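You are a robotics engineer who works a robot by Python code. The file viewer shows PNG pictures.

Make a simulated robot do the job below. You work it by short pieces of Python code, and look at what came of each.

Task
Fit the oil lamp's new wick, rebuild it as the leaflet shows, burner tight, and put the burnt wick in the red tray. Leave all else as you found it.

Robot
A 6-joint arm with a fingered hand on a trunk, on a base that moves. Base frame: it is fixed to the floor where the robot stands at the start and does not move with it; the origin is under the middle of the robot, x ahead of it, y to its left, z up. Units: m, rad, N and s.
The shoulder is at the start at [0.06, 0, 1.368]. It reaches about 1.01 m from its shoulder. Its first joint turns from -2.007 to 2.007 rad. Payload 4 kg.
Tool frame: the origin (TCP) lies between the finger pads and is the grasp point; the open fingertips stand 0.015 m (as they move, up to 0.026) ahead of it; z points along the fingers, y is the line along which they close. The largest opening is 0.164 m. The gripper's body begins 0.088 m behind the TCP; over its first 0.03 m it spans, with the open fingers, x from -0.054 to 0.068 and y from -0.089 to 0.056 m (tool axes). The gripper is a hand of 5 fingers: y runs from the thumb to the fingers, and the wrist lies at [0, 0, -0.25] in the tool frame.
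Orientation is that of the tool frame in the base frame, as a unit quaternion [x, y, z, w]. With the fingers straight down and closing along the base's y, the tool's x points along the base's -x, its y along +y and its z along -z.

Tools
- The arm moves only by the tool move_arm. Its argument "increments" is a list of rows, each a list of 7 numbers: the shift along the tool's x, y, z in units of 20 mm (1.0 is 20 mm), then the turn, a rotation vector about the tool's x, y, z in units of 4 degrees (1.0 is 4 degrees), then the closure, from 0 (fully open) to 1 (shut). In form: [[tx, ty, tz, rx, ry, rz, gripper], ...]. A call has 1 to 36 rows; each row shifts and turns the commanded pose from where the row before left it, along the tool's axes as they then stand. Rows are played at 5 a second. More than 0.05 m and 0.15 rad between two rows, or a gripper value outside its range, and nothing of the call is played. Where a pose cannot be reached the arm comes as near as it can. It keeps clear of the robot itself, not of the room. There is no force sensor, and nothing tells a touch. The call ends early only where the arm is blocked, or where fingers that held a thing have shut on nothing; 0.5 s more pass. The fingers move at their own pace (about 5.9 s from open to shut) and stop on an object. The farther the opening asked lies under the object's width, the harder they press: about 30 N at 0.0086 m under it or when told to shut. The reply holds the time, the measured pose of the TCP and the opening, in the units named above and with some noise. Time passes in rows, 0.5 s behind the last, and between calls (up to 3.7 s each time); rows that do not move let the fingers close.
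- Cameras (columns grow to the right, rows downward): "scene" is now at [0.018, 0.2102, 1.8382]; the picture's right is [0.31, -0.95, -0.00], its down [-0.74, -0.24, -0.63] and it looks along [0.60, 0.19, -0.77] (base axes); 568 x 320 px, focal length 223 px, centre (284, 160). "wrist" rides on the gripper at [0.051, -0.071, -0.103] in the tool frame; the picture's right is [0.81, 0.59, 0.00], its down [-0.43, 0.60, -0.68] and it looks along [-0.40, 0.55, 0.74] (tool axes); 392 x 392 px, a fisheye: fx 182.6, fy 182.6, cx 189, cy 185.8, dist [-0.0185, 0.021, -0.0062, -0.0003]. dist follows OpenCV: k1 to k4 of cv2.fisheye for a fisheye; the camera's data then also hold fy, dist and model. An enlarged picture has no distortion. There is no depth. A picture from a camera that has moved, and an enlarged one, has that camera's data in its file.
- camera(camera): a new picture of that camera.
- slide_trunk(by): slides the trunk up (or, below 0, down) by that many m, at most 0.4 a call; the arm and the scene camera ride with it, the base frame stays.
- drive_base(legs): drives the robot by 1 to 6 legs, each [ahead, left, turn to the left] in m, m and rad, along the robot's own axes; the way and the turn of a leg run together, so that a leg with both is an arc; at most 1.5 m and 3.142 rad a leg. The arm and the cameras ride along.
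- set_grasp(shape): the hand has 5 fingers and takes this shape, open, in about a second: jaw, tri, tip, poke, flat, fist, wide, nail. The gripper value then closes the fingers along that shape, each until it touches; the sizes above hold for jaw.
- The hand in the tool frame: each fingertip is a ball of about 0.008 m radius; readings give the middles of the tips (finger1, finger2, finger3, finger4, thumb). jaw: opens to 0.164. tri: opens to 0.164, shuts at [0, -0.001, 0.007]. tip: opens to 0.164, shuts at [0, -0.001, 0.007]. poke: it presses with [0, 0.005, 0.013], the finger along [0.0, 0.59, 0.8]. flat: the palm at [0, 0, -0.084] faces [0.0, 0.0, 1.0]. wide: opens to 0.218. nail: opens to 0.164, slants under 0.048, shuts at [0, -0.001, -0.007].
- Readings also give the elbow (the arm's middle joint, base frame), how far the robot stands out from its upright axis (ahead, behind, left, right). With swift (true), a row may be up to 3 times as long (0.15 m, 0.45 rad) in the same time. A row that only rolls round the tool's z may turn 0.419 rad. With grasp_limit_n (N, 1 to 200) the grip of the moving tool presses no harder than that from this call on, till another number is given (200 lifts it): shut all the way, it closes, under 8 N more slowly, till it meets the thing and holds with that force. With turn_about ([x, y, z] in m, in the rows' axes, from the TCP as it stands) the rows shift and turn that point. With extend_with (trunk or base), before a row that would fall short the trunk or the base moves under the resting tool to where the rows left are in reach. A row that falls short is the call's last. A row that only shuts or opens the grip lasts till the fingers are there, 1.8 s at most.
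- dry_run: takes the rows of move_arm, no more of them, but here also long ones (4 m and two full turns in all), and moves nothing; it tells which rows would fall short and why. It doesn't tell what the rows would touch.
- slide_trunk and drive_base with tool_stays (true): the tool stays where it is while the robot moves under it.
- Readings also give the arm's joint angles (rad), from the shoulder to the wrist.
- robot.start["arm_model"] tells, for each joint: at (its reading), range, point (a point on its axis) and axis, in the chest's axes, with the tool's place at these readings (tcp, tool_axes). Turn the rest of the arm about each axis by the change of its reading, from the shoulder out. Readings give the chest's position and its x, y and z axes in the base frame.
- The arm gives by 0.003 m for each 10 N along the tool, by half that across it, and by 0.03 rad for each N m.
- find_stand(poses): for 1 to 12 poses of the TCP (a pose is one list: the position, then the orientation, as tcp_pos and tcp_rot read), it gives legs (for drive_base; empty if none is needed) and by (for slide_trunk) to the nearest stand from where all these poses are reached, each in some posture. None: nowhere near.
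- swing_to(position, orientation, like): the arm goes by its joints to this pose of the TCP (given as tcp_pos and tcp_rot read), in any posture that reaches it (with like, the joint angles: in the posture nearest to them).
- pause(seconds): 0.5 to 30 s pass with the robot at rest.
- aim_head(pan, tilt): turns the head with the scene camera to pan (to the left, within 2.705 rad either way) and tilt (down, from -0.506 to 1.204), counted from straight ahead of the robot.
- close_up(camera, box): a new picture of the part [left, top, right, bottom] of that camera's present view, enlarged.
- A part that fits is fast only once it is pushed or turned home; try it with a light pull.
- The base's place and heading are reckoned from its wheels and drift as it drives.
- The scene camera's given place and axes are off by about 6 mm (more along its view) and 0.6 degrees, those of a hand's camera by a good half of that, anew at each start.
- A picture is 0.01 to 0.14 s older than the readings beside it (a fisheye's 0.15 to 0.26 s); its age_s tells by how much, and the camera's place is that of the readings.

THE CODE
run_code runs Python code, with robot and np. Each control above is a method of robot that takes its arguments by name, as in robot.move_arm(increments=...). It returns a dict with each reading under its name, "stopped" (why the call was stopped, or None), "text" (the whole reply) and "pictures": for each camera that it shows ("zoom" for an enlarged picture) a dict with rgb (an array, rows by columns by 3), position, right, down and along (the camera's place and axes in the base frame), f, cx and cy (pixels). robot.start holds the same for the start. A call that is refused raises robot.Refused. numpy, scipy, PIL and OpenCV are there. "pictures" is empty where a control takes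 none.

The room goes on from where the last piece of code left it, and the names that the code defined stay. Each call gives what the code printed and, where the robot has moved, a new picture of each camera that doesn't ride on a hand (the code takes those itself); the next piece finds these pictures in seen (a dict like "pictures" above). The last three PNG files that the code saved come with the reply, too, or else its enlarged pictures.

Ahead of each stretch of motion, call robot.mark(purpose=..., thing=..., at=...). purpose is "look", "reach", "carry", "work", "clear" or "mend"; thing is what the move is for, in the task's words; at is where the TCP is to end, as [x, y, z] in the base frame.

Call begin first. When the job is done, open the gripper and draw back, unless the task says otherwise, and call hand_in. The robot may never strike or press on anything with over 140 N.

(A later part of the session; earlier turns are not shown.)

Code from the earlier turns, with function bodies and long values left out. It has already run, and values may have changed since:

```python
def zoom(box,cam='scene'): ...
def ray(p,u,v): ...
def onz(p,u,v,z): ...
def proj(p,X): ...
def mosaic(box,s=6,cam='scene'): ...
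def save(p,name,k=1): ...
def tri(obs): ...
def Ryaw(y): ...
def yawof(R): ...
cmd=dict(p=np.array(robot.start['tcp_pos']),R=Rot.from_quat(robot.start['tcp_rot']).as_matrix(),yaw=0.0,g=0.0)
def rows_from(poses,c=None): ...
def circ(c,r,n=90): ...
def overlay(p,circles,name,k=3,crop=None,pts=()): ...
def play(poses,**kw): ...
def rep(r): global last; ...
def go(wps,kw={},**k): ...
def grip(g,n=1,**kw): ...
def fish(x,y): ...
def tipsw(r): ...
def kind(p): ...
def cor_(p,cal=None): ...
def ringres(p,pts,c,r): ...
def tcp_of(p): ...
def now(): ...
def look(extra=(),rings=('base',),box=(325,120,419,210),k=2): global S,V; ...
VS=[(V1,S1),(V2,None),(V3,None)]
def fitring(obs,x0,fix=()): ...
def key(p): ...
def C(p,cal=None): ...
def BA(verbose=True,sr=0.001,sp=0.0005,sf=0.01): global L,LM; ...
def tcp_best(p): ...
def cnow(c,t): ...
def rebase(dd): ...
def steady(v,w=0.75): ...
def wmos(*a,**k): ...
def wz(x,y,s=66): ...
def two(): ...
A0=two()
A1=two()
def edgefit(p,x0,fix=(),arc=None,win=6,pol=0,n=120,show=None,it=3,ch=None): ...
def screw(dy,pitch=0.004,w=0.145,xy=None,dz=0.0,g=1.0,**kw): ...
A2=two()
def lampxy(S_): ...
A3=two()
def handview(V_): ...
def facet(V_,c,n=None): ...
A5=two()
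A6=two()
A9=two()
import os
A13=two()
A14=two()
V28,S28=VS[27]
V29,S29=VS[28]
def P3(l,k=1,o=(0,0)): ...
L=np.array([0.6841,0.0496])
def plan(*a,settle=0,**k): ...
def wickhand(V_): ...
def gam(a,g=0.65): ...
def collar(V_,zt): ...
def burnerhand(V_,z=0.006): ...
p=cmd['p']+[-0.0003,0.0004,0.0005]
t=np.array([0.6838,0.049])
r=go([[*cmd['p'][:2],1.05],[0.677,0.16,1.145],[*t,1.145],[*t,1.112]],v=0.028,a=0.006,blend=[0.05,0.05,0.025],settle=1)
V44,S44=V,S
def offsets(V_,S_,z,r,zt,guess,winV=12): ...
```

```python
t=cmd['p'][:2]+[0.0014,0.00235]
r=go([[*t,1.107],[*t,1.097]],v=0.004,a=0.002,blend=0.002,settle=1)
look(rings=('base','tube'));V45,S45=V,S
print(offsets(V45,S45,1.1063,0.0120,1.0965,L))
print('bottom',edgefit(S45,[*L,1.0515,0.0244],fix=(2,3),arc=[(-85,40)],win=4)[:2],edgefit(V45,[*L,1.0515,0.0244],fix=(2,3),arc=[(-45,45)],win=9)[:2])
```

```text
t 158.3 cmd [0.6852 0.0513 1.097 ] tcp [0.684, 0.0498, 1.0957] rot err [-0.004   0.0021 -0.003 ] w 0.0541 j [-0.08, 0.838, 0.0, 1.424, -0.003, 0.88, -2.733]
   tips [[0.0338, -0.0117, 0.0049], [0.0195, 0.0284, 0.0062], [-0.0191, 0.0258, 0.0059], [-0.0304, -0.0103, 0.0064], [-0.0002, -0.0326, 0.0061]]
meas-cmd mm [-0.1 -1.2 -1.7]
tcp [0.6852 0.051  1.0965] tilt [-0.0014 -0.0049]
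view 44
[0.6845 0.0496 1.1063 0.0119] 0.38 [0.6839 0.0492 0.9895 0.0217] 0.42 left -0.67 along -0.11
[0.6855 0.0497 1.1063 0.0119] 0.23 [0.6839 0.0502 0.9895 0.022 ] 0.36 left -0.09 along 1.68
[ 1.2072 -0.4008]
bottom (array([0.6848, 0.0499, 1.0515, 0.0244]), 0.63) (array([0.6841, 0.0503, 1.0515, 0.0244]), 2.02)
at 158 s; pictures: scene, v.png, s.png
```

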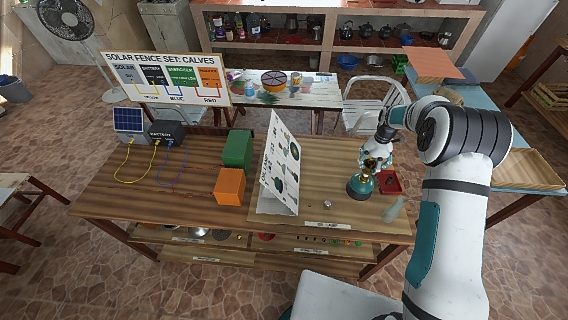

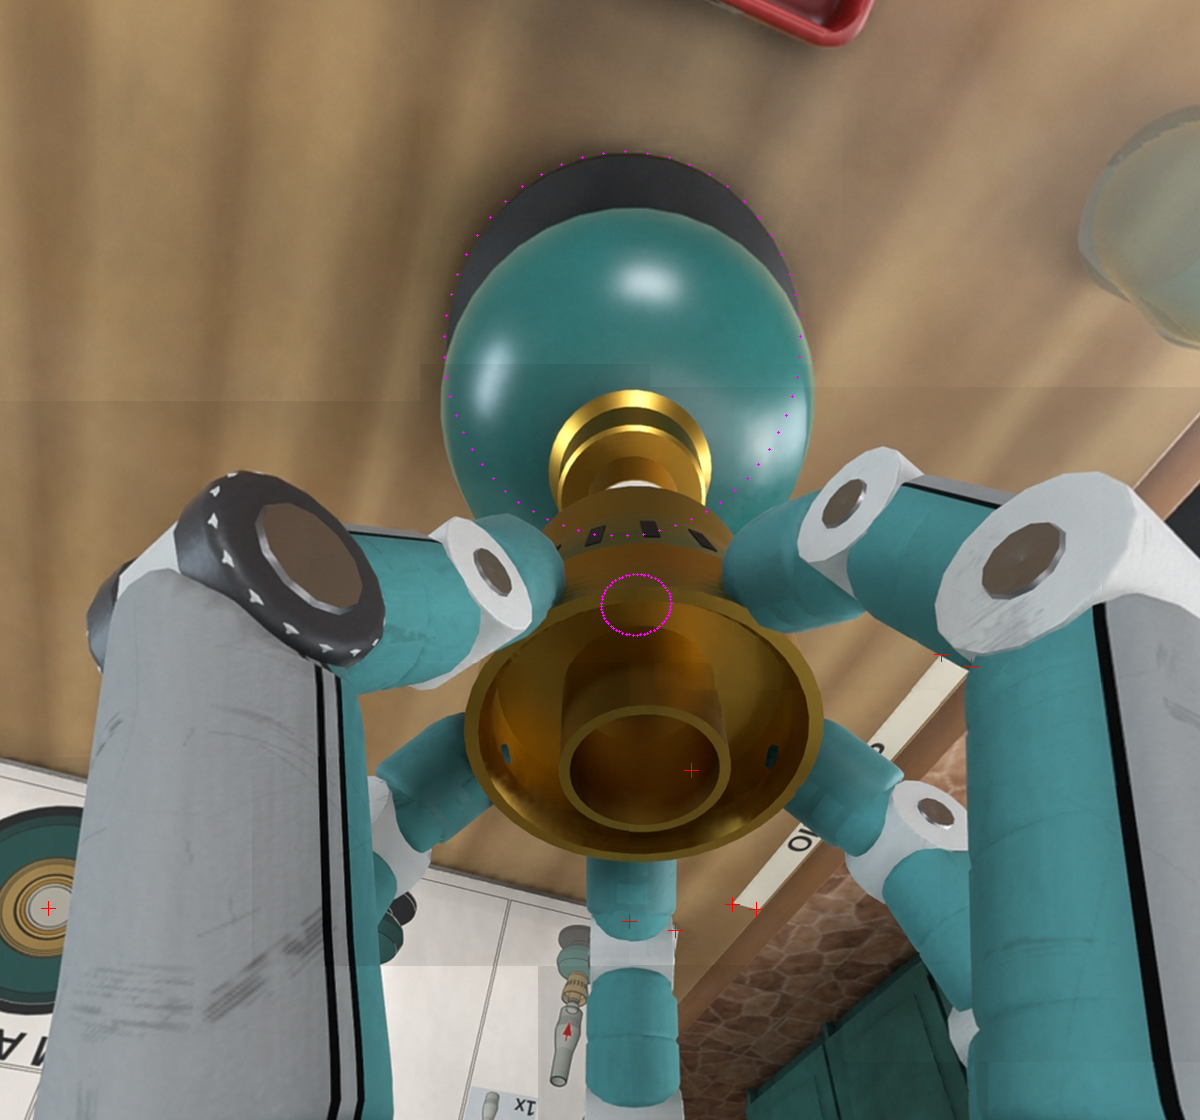

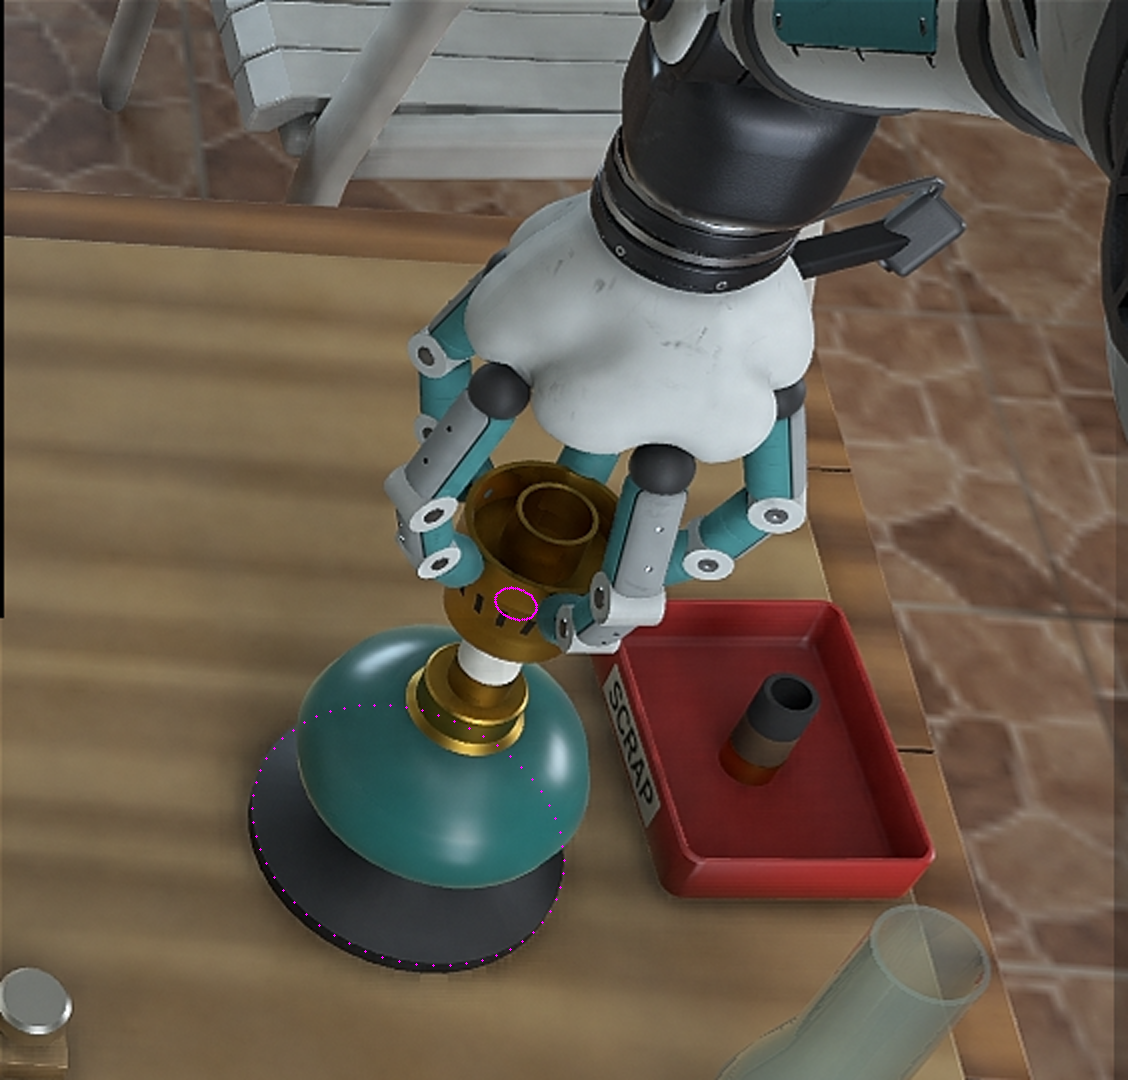

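```python
t=cmd['p'][:2]+[-0.0008,0.0001]
r=go([[*t,1.094],[*t,1.072]],v=0.004,a=0.002,blend=0.002)
if r['tcp_pos'][2]<1.0735 and not r['stopped']:
    r=go([[*t,1.049]],v=0.004,a=0.002,settle=1)
B0=two()
look(rings=('base','tube'));V46,S46=V,S;os.remove('v.png')
save(np.vstack([A14,B0]),'a.png',2)
```

```text
t 160.1 cmd [0.6844 0.0515 1.072 ] tcp [0.6846, 0.0507, 1.0704] rot err [-0.004   0.0021 -0.003 ] w 0.0541 j [-0.082, 0.88, 0.0, 1.421, -0.003, 0.84, -2.731]
   tips [[0.0338, -0.0117, 0.0049], [0.0195, 0.0284, 0.0062], [-0.0191, 0.0258, 0.0059], [-0.0304, -0.0103, 0.0064], [-0.0002, -0.0326, 0.0061]]
t 161.8 cmd [0.6844 0.0515 1.049 ] tcp [0.6839, 0.0503, 1.0485] rot err [-0.0072 -0.0003 -0.003 ] w 0.0541 j [-0.082, 0.92, 0.0, 1.415, -0.007, 0.805, -2.73]
   tips [[0.0338, -0.0117, 0.0049], [0.0195, 0.0284, 0.0062], [-0.0191, 0.0258, 0.0059], [-0.0304, -0.0103, 0.0064], [-0.0002, -0.0326, 0.0061]]
meas-cmd mm [-0.2 -0.7 -0.9]
tcp [0.6843 0.0512 1.0487] tilt [ 0.0005 -0.0063]
view 45
at 162 s; pictures: scene, s.png, a.png
```

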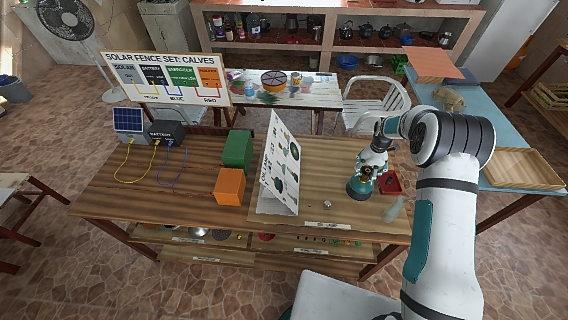

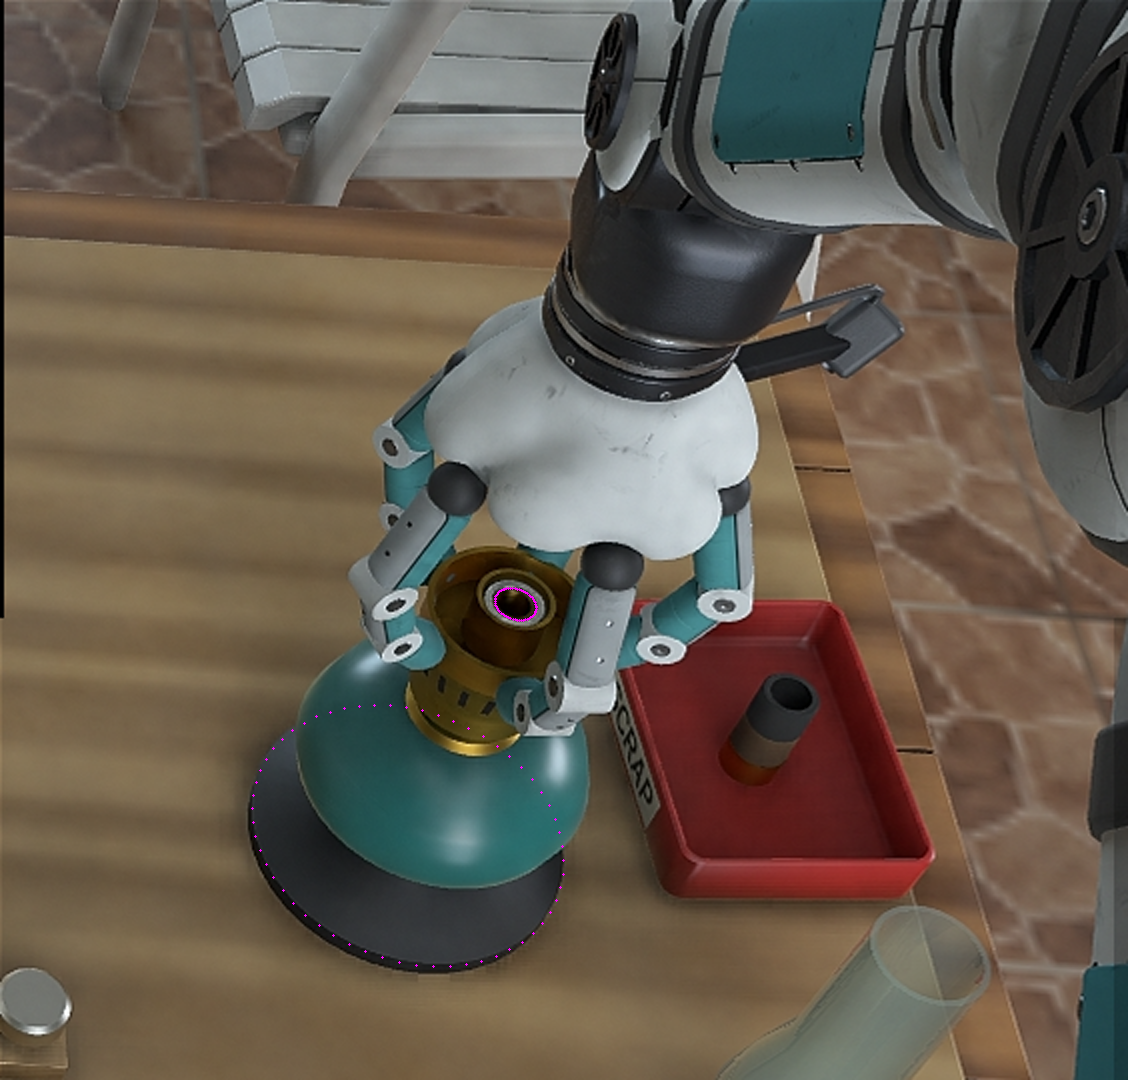

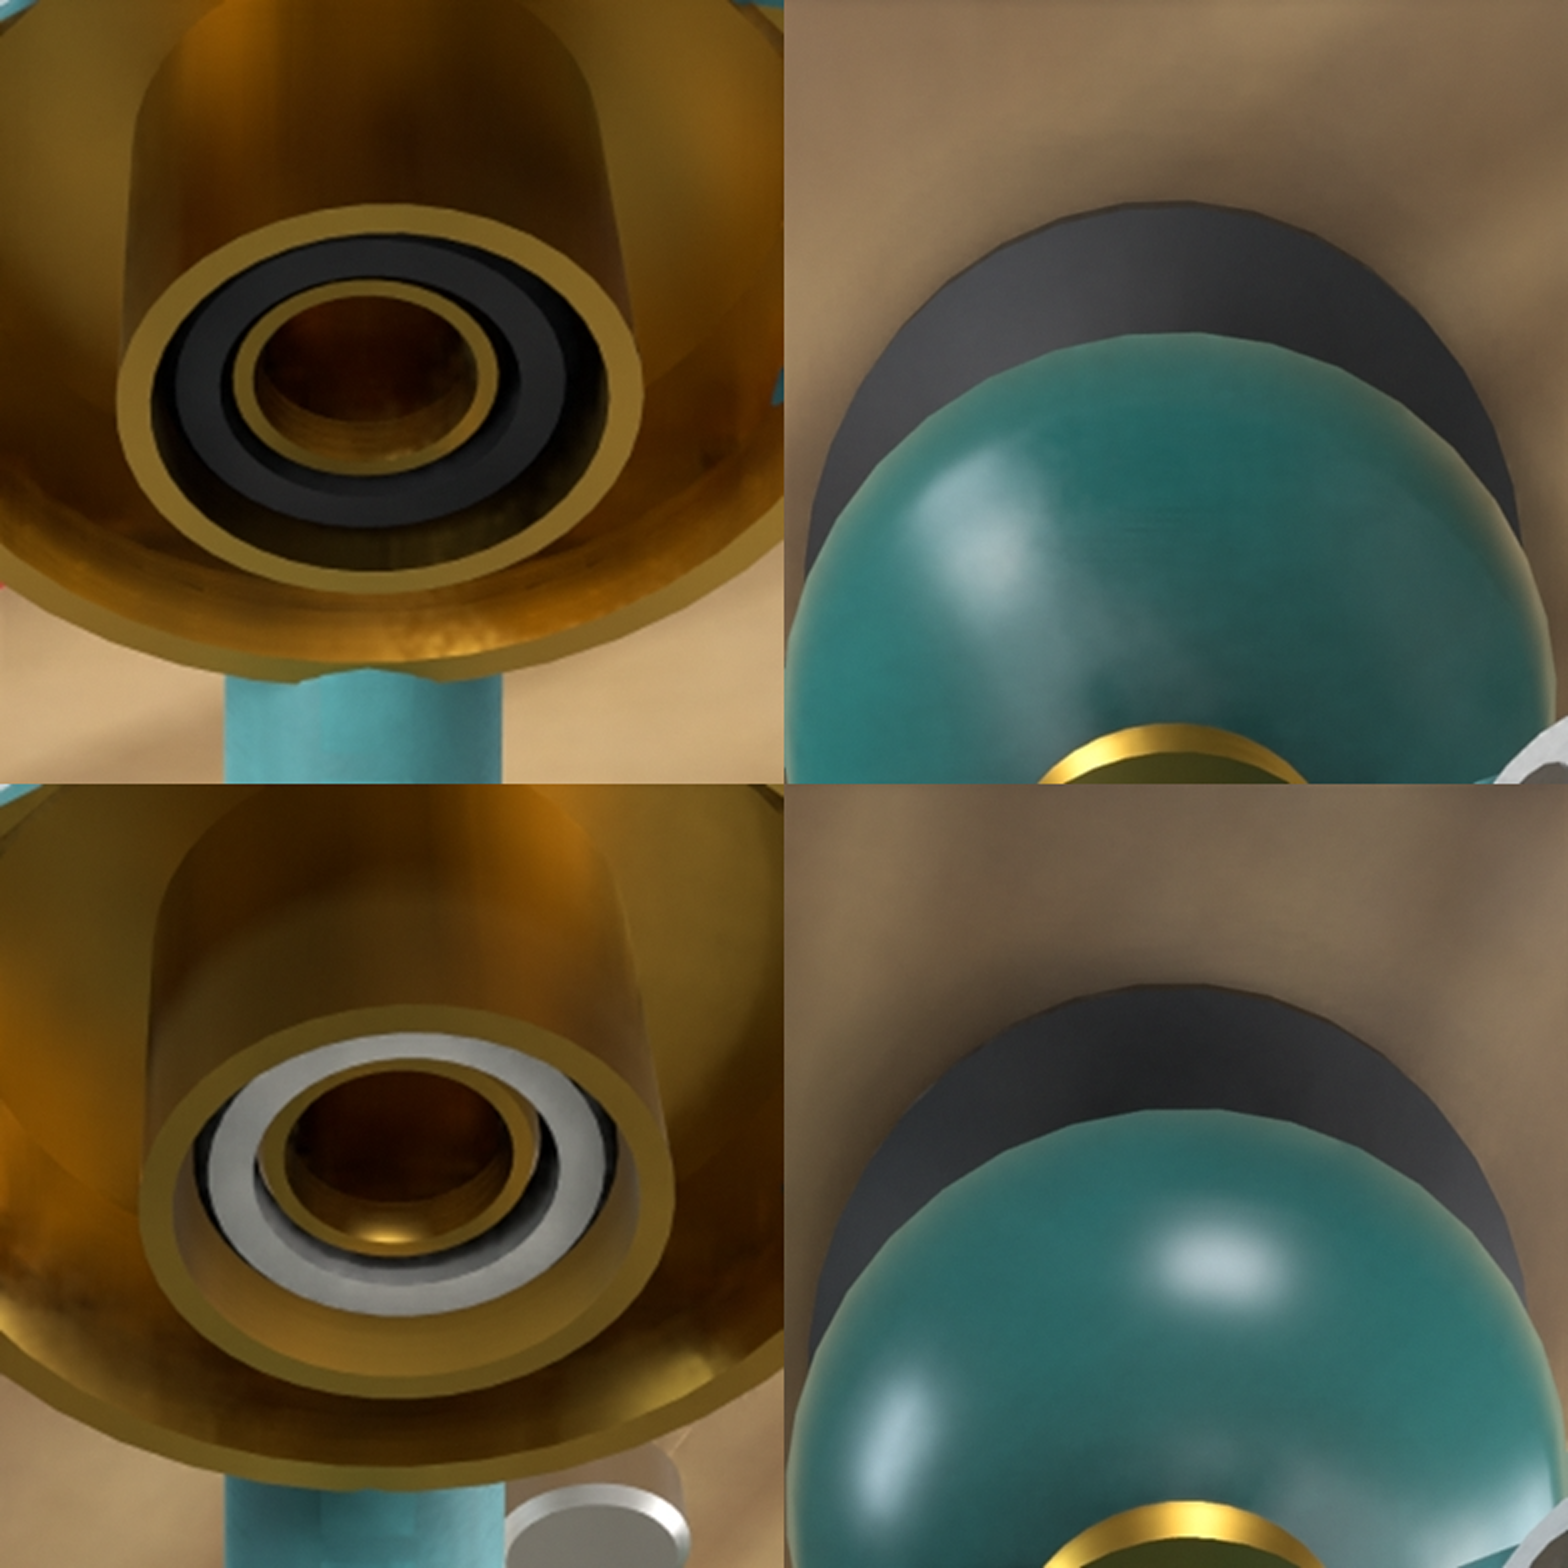

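```python
def screw2(dy,cen,e,pitch=0.002,w=0.145,dz=0.0,settle=1,**kw):
    n=1
    while True:
        k=np.arange(1,n+1);vel=np.minimum(np.minimum(k,n+1-k)*w/2,w)
        if vel.sum()>=abs(dy):break
        n+=1
    u=np.cumsum(vel)/vel.sum();z0=cmd['p'][2];y0=cmd['yaw'];ps=[]
    for i,x in enumerate(u):
        c,s_=np.cos(x*dy),np.sin(x*dy);ee=np.array([c*e[0]-s_*e[1],s_*e[0]+c*e[1]])
        ps.append((np.r_[np.array(cen)-ee,z0+x*dy*pitch/2/np.pi+min(1,(i+1)/3)*dz],float(y0+x*dy),1.0))
    return play(ps+[ps[-1]]*settle,**kw)
robot.mark(purpose='work',thing='burner',at=[float(L[0]),float(L[1]),1.043])
LC=np.array([0.6838,0.0502])
r=screw2(-4.9,LC,[-0.0008,-0.001],dz=-0.0025)
B1=two()
look(rings=('base','tube'));V47,S47=V,S;os.remove('v.png');os.remove('s.png')
save(np.vstack([B0,B1]),'a.png',2)
print(lampxy(S),facet(V46,L,40),facet(V,L,40))
```

```text
t 169.2 cmd [0.683  0.0512 1.0449] tcp [0.6815, 0.0509, 1.0472] rot err [-0.0034 -0.0053 -0.0053] w 0.0543 j [-0.08, 0.915, 0.0, 1.428, -0.007, 0.791, 2.171]
   tips [[0.0338, -0.0117, 0.0049], [0.0195, 0.0284, 0.0062], [-0.0176, 0.0266, 0.0057], [-0.0297, -0.0091, 0.0055], [-0.0002, -0.0326, 0.0061]]
meas-cmd mm [-0.3 -0.7  2. ]
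tcp [0.6826 0.0504 1.0469] tilt [ 0.0068 -0.0053]
view 46
(array([0.684 , 0.0503, 0.894 , 0.0618]), 0.46) (array([0.6835, 0.0502, 0.955 , 0.0558]), 40, 33, 0.069) (array([0.6829, 0.0486, 0.955 , 0.0561]), 40, 34, 0.033)
at 169 s; pictures: scene, a.png
```

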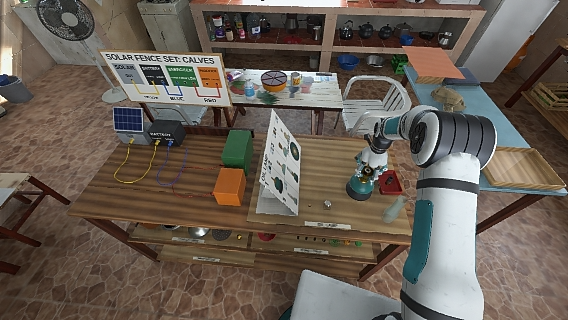

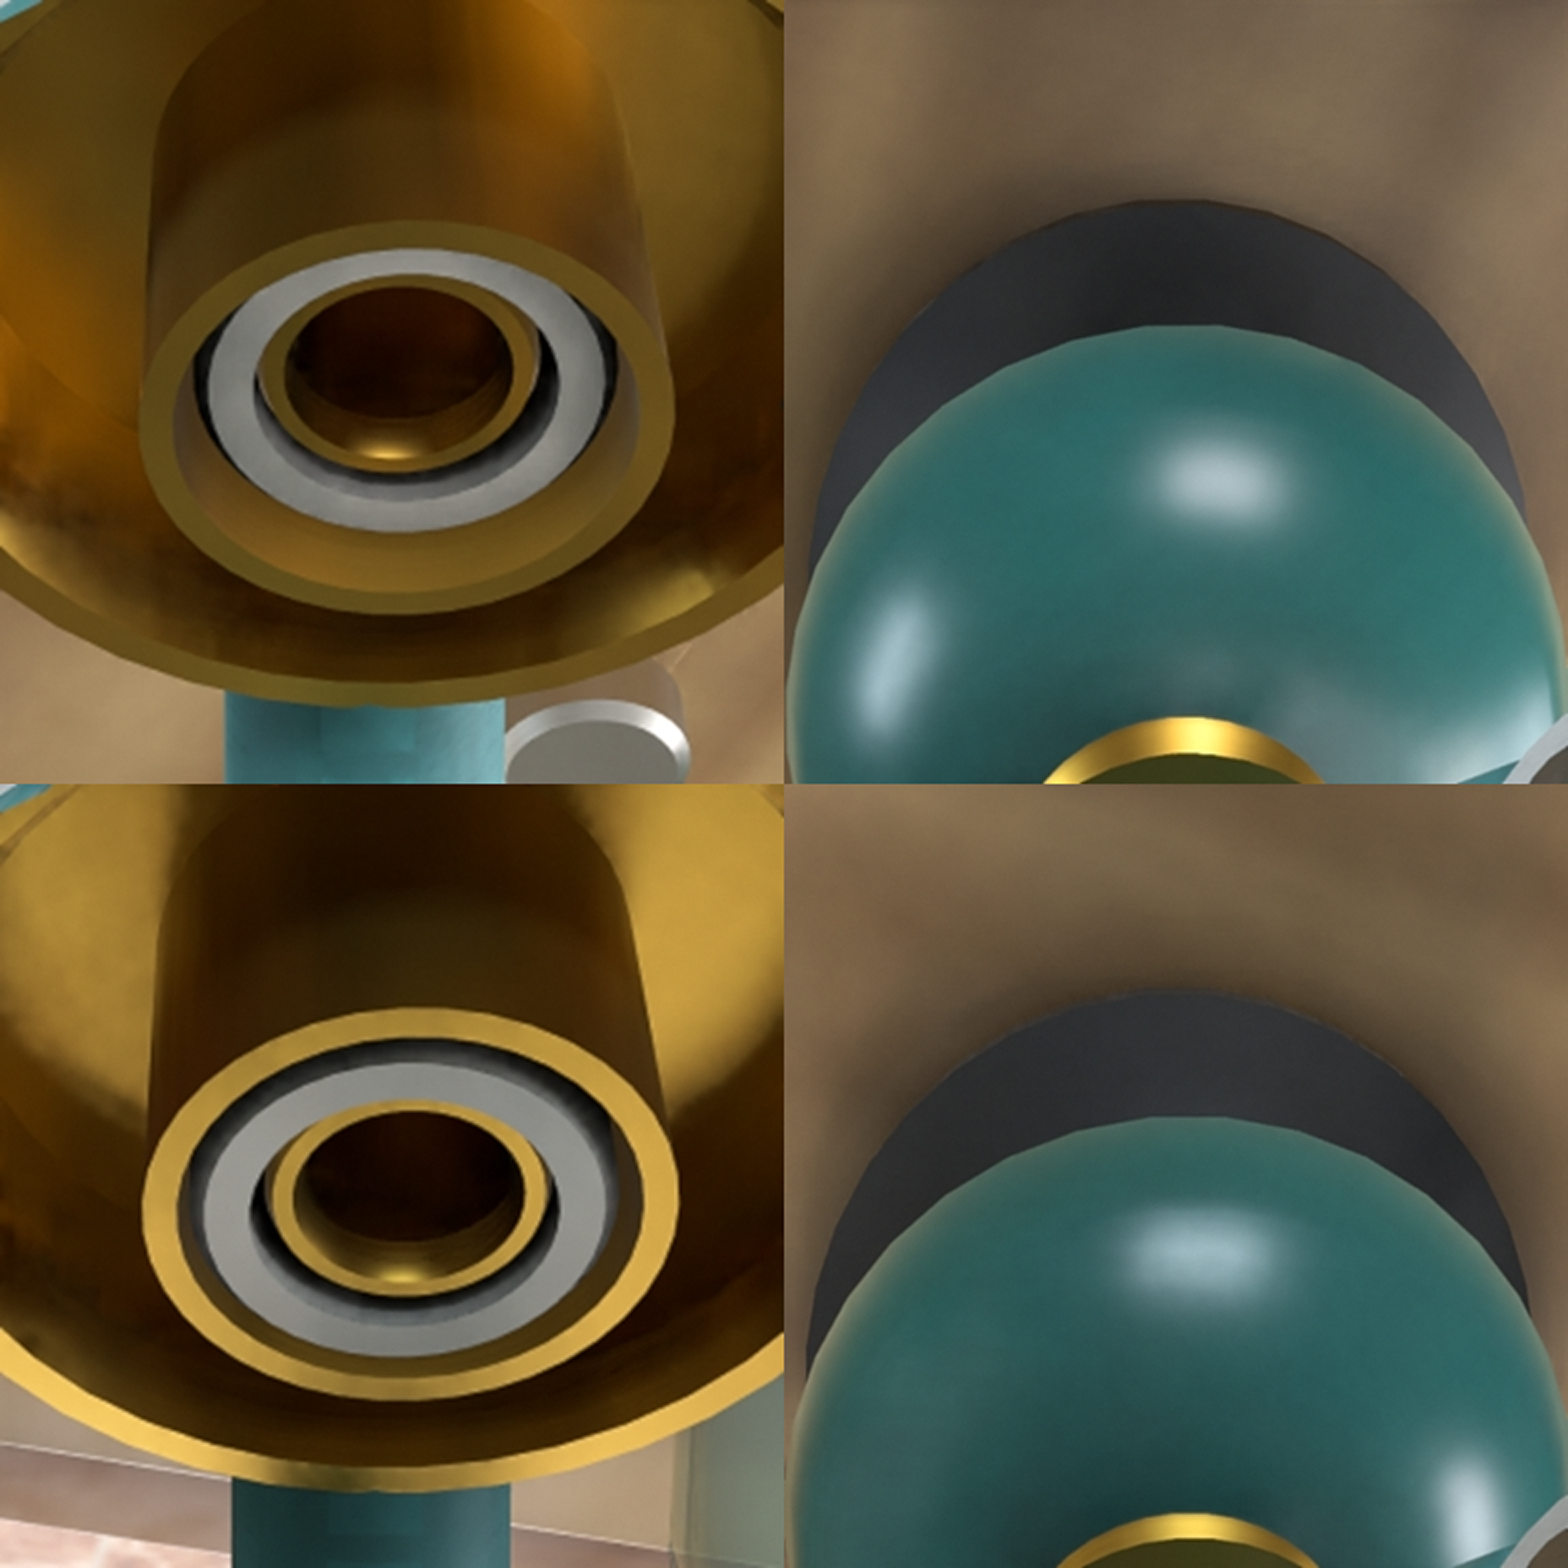

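```python
def regrip(yaw,z,xy,force=22):
    p=cmd['p'].copy();p[2]=z
    play([(p,cmd['yaw'],1.0),(p,cmd['yaw'],0.55)])
    screw(yaw-cmd['yaw'],pitch=0,w=0.41,g=0.55)
    q=np.array([*xy,z])
    return play([(q,cmd['yaw'],0.56),(q,cmd['yaw'],1.0),(q,cmd['yaw'],1.0)],grasp_limit_n=force)
LC=np.array([0.6841,0.0501])
r=regrip(1.25,1.0478,LC)
B2=two()
r=screw2(-5.3,LC,[0,0],dz=-0.0008)
B3=two()
look(rings=('base','tube'));os.remove('v.png');os.remove('s.png')
save(np.vstack([B2,B3]),'a.png',2)
print(lampxy(S),facet(V,L,40))
```

```text
t 170.6 cmd [0.683  0.0512 1.0478] tcp [0.6836, 0.0504, 1.0488] rot err [-0.0068 -0.0024 -0.0009] w 0.0752 j [-0.08, 0.913, 0.0, 1.428, -0.007, 0.798, 2.168]
   tips [[0.043, -0.0144, 0.0061], [0.0252, 0.0359, 0.0063], [-0.0263, 0.0355, 0.0057], [-0.0423, -0.0128, 0.0067], [-0.0007, -0.0448, 0.0064]]
t 173.8 cmd [0.683  0.0512 1.0478] tcp [0.6806, 0.0505, 1.0491] rot err [-0.0021 -0.004   0.0014] w 0.0745 j [-0.082, 0.913, 0.0, 1.428, -0.002, 0.796, -2.738]
   tips [[0.0428, -0.0136, 0.0075], [0.0254, 0.0374, 0.006], [-0.0263, 0.0355, 0.0057], [-0.0423, -0.0128, 0.0067], [-0.0007, -0.0448, 0.0064]]
t 175.7 cmd [0.6841 0.0501 1.0478] tcp [0.6822, 0.0491, 1.0475] rot err [-0.0032 -0.0023  0.0014] w 0.055 j [-0.08, 0.915, 0.0, 1.424, -0.003, 0.798, -2.738]
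   tips [[0.0333, -0.0107, 0.0055], [0.0198, 0.0278, 0.0053], [-0.0188, 0.0265, 0.0061], [-0.0321, -0.0101, 0.0063], [0.0, -0.0341, 0.005]]
t 184.2 cmd [0.6841 0.0501 1.0453] tcp [0.6845, 0.0501, 1.0468] rot err [-0.0018  0.0009 -0.0028] w 0.0539 j [-0.079, 0.922, 0.0, 1.417, -0.002, 0.803, 2.56]
   tips [[0.033, -0.0092, 0.0065], [0.0183, 0.0277, 0.0059], [-0.0181, 0.028, 0.006], [-0.0318, -0.0089, 0.006], [-0.0005, -0.0324, 0.0062]]
meas-cmd mm [-0.4 -0.4  0.8]
tcp [0.684  0.05   1.0456] tilt [-0.0011 -0.0036]
view 47
(array([0.6838, 0.0502, 0.894 , 0.0618]), 0.2) (array([0.6834, 0.0491, 0.955 , 0.0557]), 40, 34, 0.04)
at 184 s; pictures: scene, a.png
```

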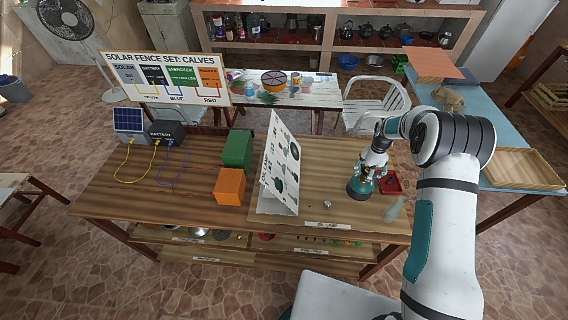

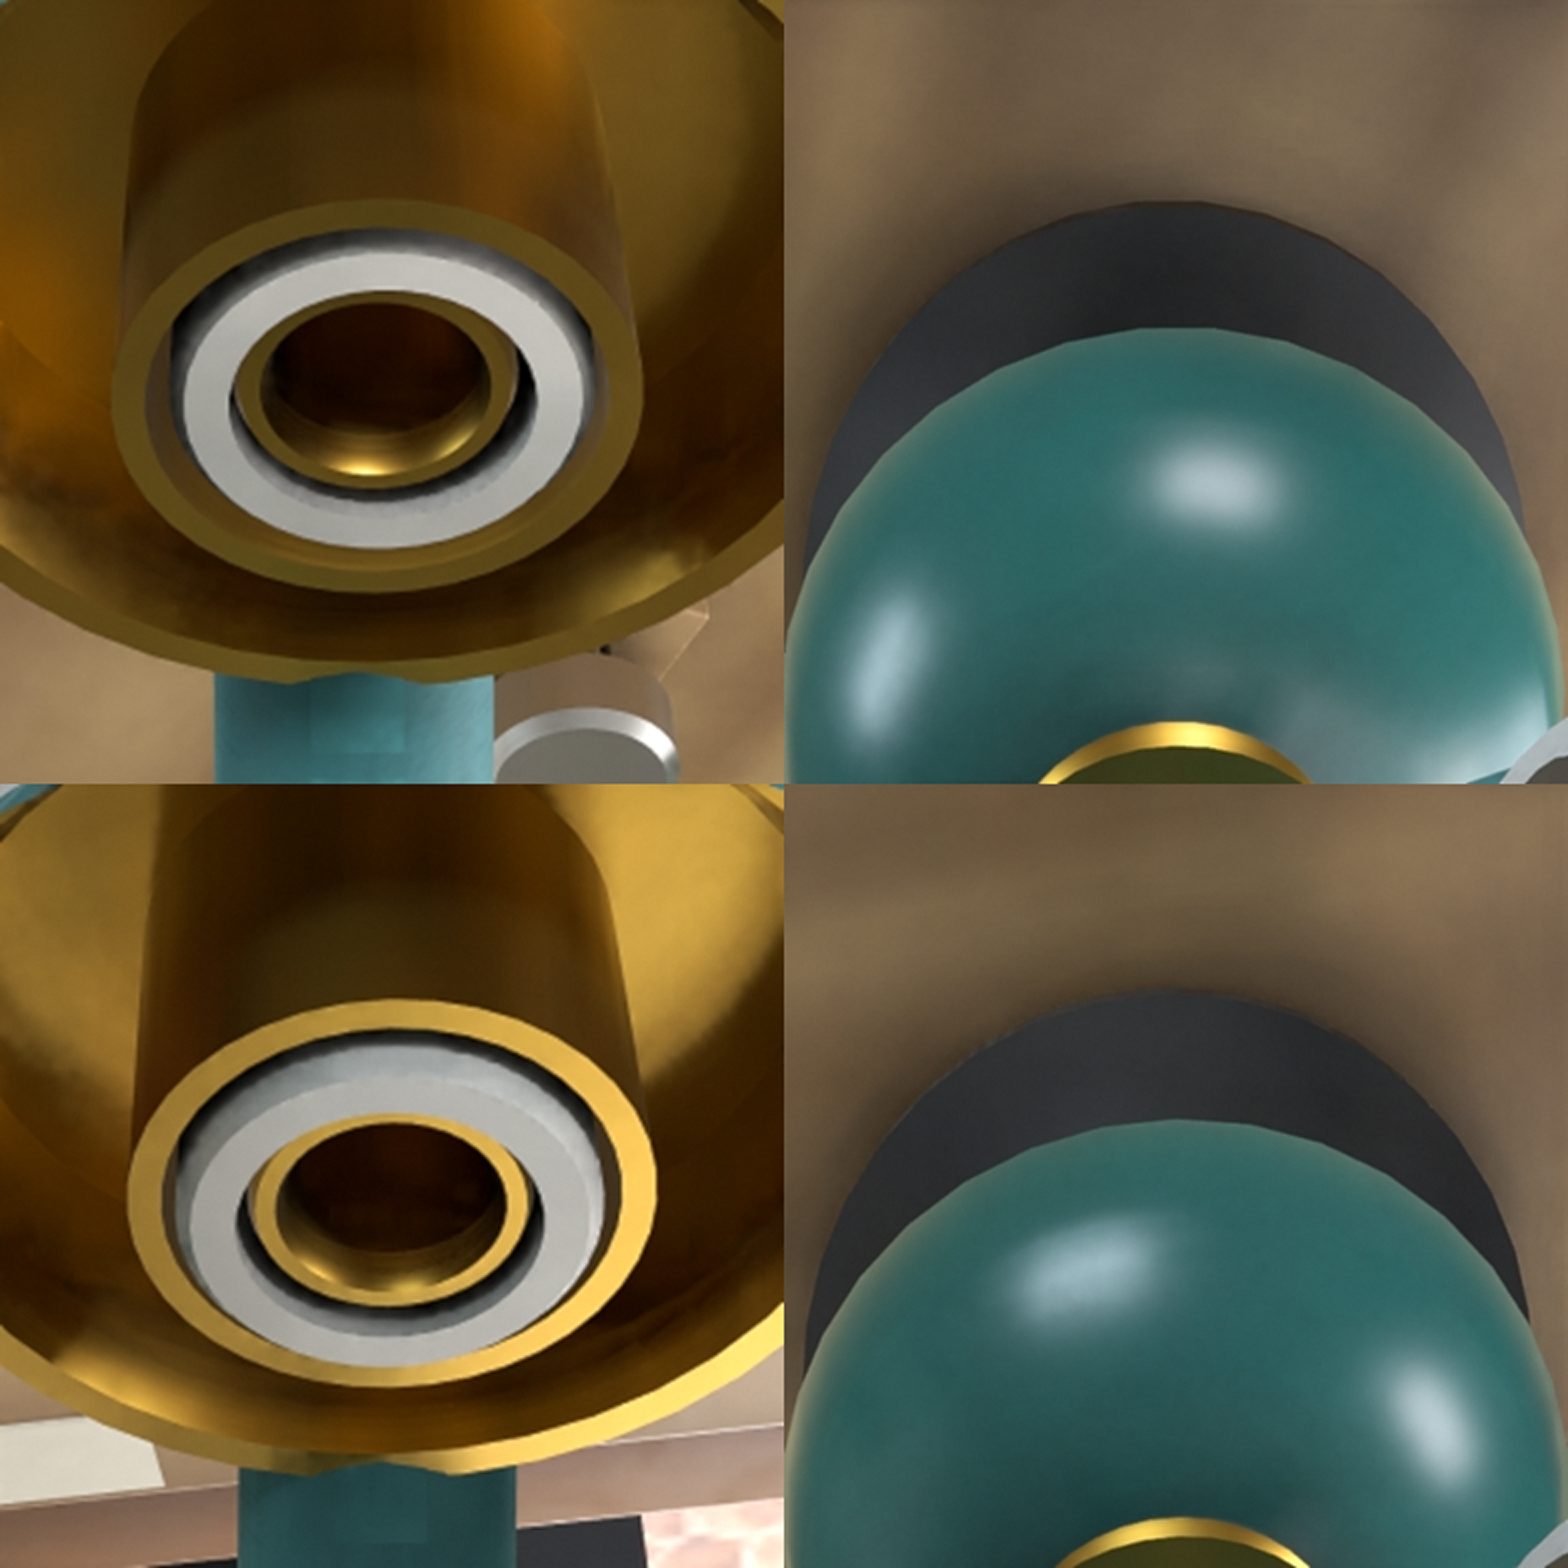

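```python
r=regrip(1.0,1.0455,LC+[0.0005,0])
B4=two()
r=screw2(-4.7,LC+[0.0005,0],[0,0],dz=-0.0008)
B5=two()
look(rings=('base','tube'));os.remove('v.png');os.remove('s.png')
save(np.vstack([B4,B5]),'a.png',2)
print(lampxy(S),facet(V,L,40))
```

```text
t 185.7 cmd [0.6841 0.0501 1.0455] tcp [0.6841, 0.0499, 1.0479] rot err [-0.0045  0.0044 -0.0028] w 0.0744 j [-0.079, 0.92, 0.0, 1.414, -0.003, 0.808, 2.562]
   tips [[0.0426, -0.013, 0.0072], [0.0259, 0.0355, 0.005], [-0.0256, 0.0363, 0.0054], [-0.0435, -0.0131, 0.0056], [-0.0001, -0.045, 0.0077]]
t 189.0 cmd [0.6841 0.0501 1.0455] tcp [0.6832, 0.0499, 1.046] rot err [-0.0054  0.0016 -0.0011] w 0.0744 j [-0.08, 0.92, 0.0, 1.415, -0.007, 0.805, -2.484]
   tips [[0.0426, -0.013, 0.0072], [0.0259, 0.0355, 0.005], [-0.0256, 0.0363, 0.0054], [-0.0423, -0.0134, 0.0059], [-0.0001, -0.045, 0.0077]]
t 191.0 cmd [0.6846 0.0501 1.0455] tcp [0.684, 0.0486, 1.0468] rot err [-0.0062 -0.0011 -0.0074] w 0.0524 j [-0.08, 0.918, 0.0, 1.417, -0.007, 0.803, -2.478]
   tips [[0.0317, -0.01, 0.0066], [0.0192, 0.028, 0.0061], [-0.0202, 0.0272, 0.0064], [-0.0324, -0.0096, 0.0063], [-0.0003, -0.0334, 0.0058]]
t 198.2 cmd [0.6846 0.0501 1.0432] tcp [0.6841, 0.0501, 1.046] rot err [-0.0044 -0.0008 -0.0073] w 0.0523 j [-0.079, 0.922, 0.0, 1.419, -0.002, 0.798, 2.217]
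   tips [[0.0319, -0.0108, 0.0064], [0.0194, 0.0282, 0.0058], [-0.0189, 0.0268, 0.0052], [-0.0316, -0.0095, 0.0059], [-0.0003, -0.0334, 0.0058]]
meas-cmd mm [-0.4 -0.5  2.7]
tcp [0.6842 0.0496 1.0459] tilt [ 0.0045 -0.0019]
view 48
(array([0.6838, 0.0504, 0.894 , 0.0618]), 0.22) (array([0.6834, 0.0486, 0.955 , 0.0559]), 40, 34, 0.037)
at 198 s; pictures: scene, a.png
```

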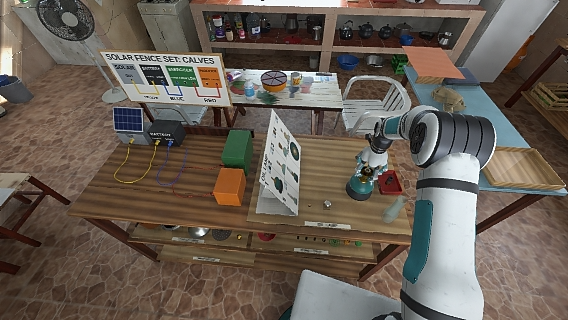

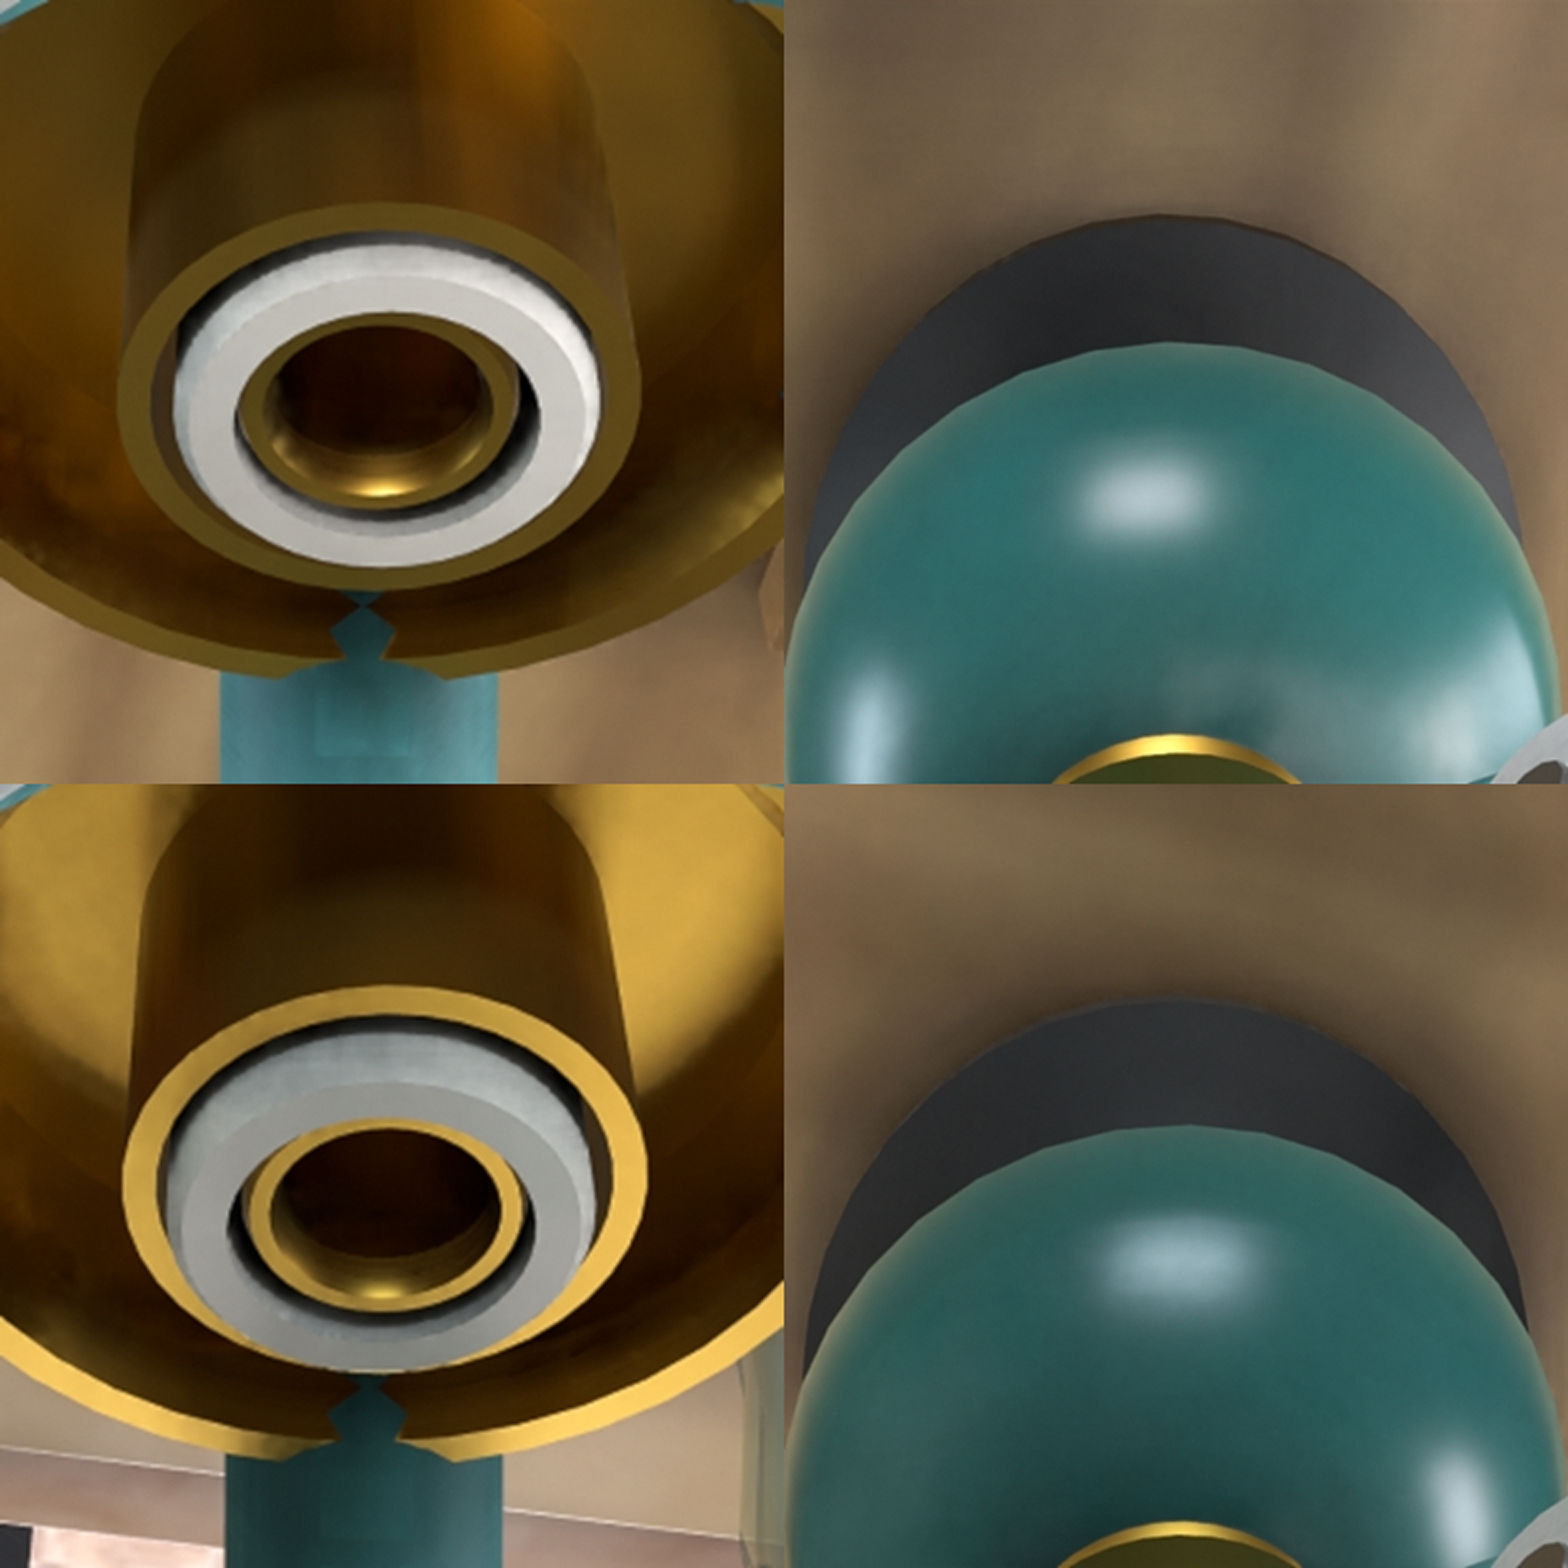

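```python
Zr=wz(0.048,0.0,56)
def depth(A):
    h=handview(Zr);h['rgb']=np.ascontiguousarray(A[:,:392]);yel=[1,0.5,-1.5]
    best=None
    for z in(0.006,0.008,0.010):
        a=edgefit(h,[0.0003,0.0008,z,0.0139],fix=(3,),win=9,pol=-1,ch=[1,1,0.],it=3,arc=[(-120,120)]);a=edgefit(h,a[0],fix=(3,),win=3,pol=-1,ch=[1,1,0.],it=2,arc=[(-120,120)])
        if best is None or a[1]<best[1]:best=a
    a=best;bb=None
    for dz in(0.0,0.001,0.002,0.003):
        b=edgefit(h,[*a[0][:2],a[0][2]+dz,0.0072],fix=(0,1),win=4,pol=-1,ch=yel,it=4,arc=[(60,300)])
        if bb is None or b[1]<bb[1]:bb=b
    return round((bb[0][2]-a[0][2])*1000,2),a[1],bb[1],round(bb[0][3]*1000,2)
for nm,A in(('A0 0',A0),('A1 .7',A1),('A2 2.5',A2),('A3 5.45',A3),('A5 5.45',A5),('A6 8.2',A6),('A9 10.95',A9),('A13 16.5',A13),('B1',B1),('B3',B3),('B5',B5)):print(nm,depth(A))
```

```text
A0 0 (np.float64(2.98), 0.34, 0.38, np.float64(7.2))
A1 .7 (np.float64(2.76), 0.41, 0.51, np.float64(7.21))
A2 2.5 (np.float64(2.18), 0.88, 0.42, np.float64(7.2))
A3 5.45 (np.float64(1.24), 0.7, 0.34, np.float64(7.2))
A5 5.45 (np.float64(1.28), 0.32, 0.37, np.float64(7.21))
A6 8.2 (np.float64(0.41), 0.52, 0.41, np.float64(7.21))
A9 10.95 (np.float64(-0.44), 0.32, 0.39, np.float64(7.21))
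A13 16.5 (np.float64(-1.49), 0.35, 2.09, np.float64(7.17))
B1 (np.float64(-1.45), 0.43, 0.41, np.float64(7.19))
B3 (np.float64(0.19), 0.34, 0.48, np.float64(7.21))
B5 (np.float64(1.74), 0.29, 0.44, np.float64(7.2))
at 198 s; pictures: 1109_zoom.png
```

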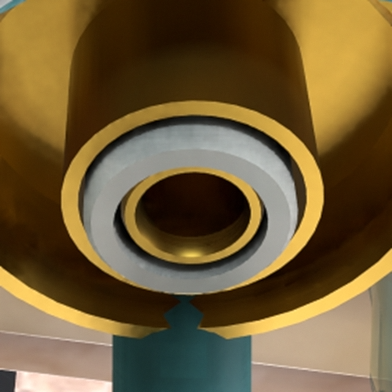

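```python
LC=LC+[0.0005,0.0001]
r=regrip(1.25,1.0435,LC,force=30)
r=screw2(-3.7,LC,[0,0],dz=-0.001)
B6=two()
look(rings=('base','tube'));os.remove('v.png');os.remove('s.png')
save(np.vstack([A0,B6]),'a.png',1)
print(depth(B6),lampxy(S),facet(V,L,40))
```

```text
t 199.7 cmd [0.6846 0.0501 1.0435] tcp [0.6838, 0.0497, 1.0482] rot err [-0.0006 -0.0019 -0.0029] w 0.0738 j [-0.08, 0.92, 0.0, 1.417, -0.002, 0.801, 2.213]
   tips [[0.043, -0.0138, 0.006], [0.0275, 0.0374, 0.0072], [-0.0275, 0.0376, 0.0062], [-0.0419, -0.0141, 0.0064], [-0.0007, -0.0452, 0.0063]]
t 203.0 cmd [0.6846 0.0501 1.0435] tcp [0.6832, 0.0492, 1.0463] rot err [-0.0012  0.0016  0.0042] w 0.0738 j [-0.079, 0.922, 0.0, 1.417, 0.002, 0.805, -2.747]
   tips [[0.0426, -0.0126, 0.0062], [0.0261, 0.0372, 0.0066], [-0.0275, 0.0376, 0.0062], [-0.0433, -0.0139, 0.0066], [-0.0007, -0.0452, 0.0063]]
t 205.4 cmd [0.6846 0.0502 1.0435] tcp [0.6841, 0.0501, 1.0461] rot err [ 0.0016  0.0012 -0.0018] w 0.0543 j [-0.077, 0.922, 0.0, 1.417, 0.002, 0.801, -2.744]
   tips [[0.0321, -0.0095, 0.0049], [0.019, 0.0258, 0.0053], [-0.0192, 0.0259, 0.0062], [-0.0321, -0.0101, 0.0058], [0.0003, -0.0338, 0.0063]]
t 211.2 cmd [0.6846 0.0502 1.0413] tcp [0.683, 0.0495, 1.0446] rot err [-0.0024 -0.0051 -0.0019] w 0.0543 j [-0.079, 0.922, 0.0, 1.422, -0.003, 0.792, 0.962]
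   tips [[0.0318, -0.0112, 0.0042], [0.0195, 0.0264, 0.0054], [-0.0179, 0.0265, 0.0055], [-0.0316, -0.0096, 0.0057], [0.0003, -0.0338, 0.0063]]
meas-cmd mm [-1.  -1.   3.3]
tcp [0.6836 0.0492 1.0446] tilt [ 0.0052 -0.0027]
view 49
(np.float64(2.81), 0.33, 1.06, np.float64(7.27)) (array([0.6837, 0.0504, 0.894 , 0.0618]), 0.23) (array([0.6841, 0.0486, 0.955 , 0.0558]), 40, 34, 0.053)
at 211 s; pictures: scene, a.png
```

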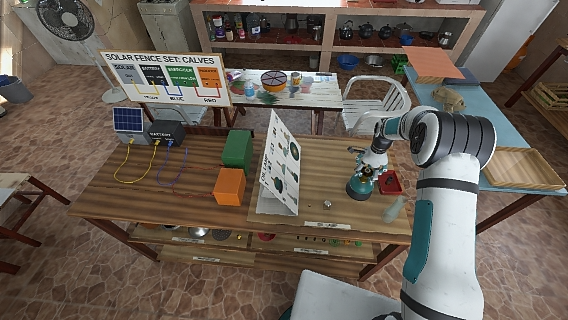

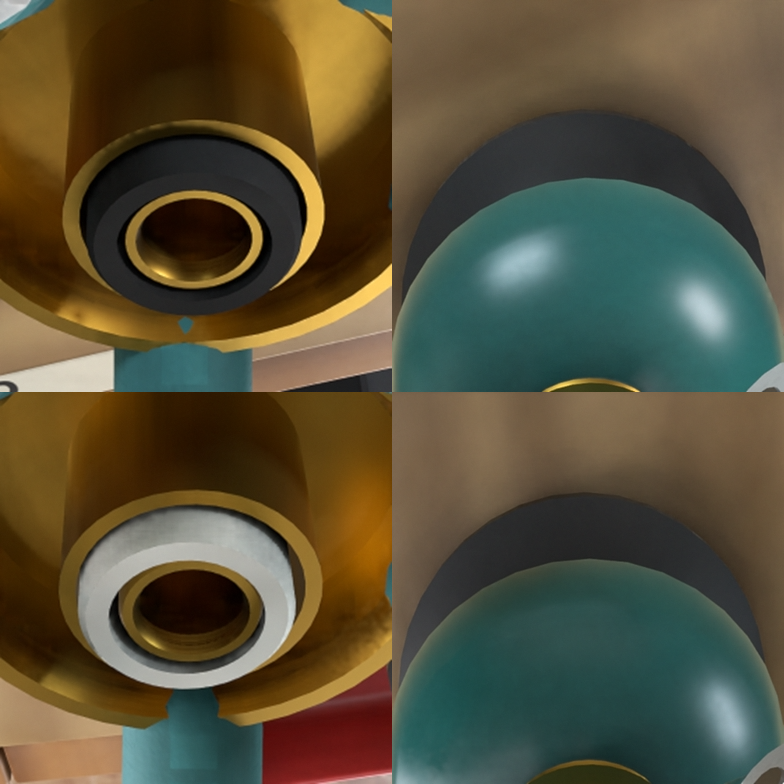

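```python
V50,S50=VS[49]
r=screw2(-0.45,LC,[0,0],pitch=0,w=0.05,dz=-0.004,settle=2)
B7=two()
look(rings=('base','tube'));os.remove('v.png');os.remove('s.png')
save(np.vstack([B6,B7]),'a.png',2)
save(np.hstack([s_['rgb'][450:620,500:780] for s_ in(V50,V)]),'v.png',2)
print(depth(B7),lampxy(S),facet(V,L,40))
```

```text
t 213.8 cmd [0.6846 0.0502 1.0373] tcp [0.683, 0.0496, 1.0439] rot err [-0.0062  0.0013  0.0193] w 0.0545 j [-0.08, 0.929, 0.0, 1.412, -0.005, 0.799, 1.393]
   tips [[0.0312, -0.0119, 0.0047], [0.0208, 0.0248, 0.0063], [-0.016, 0.0266, 0.0052], [-0.0319, -0.0079, 0.0057], [0.0003, -0.0338, 0.0063]]
meas-cmd mm [-0.6 -0.4  6.7]
tcp [0.684  0.0498 1.044 ] tilt [ 0.0007 -0.0057]
view 50
(np.float64(3.01), 0.36, 0.54, np.float64(7.17)) (array([0.6836, 0.0517, 0.894 , 0.0618]), 0.23) (array([0.684 , 0.0494, 0.955 , 0.0558]), 40, 36, 0.011)
at 214 s; pictures: scene, a.png, v.png
```

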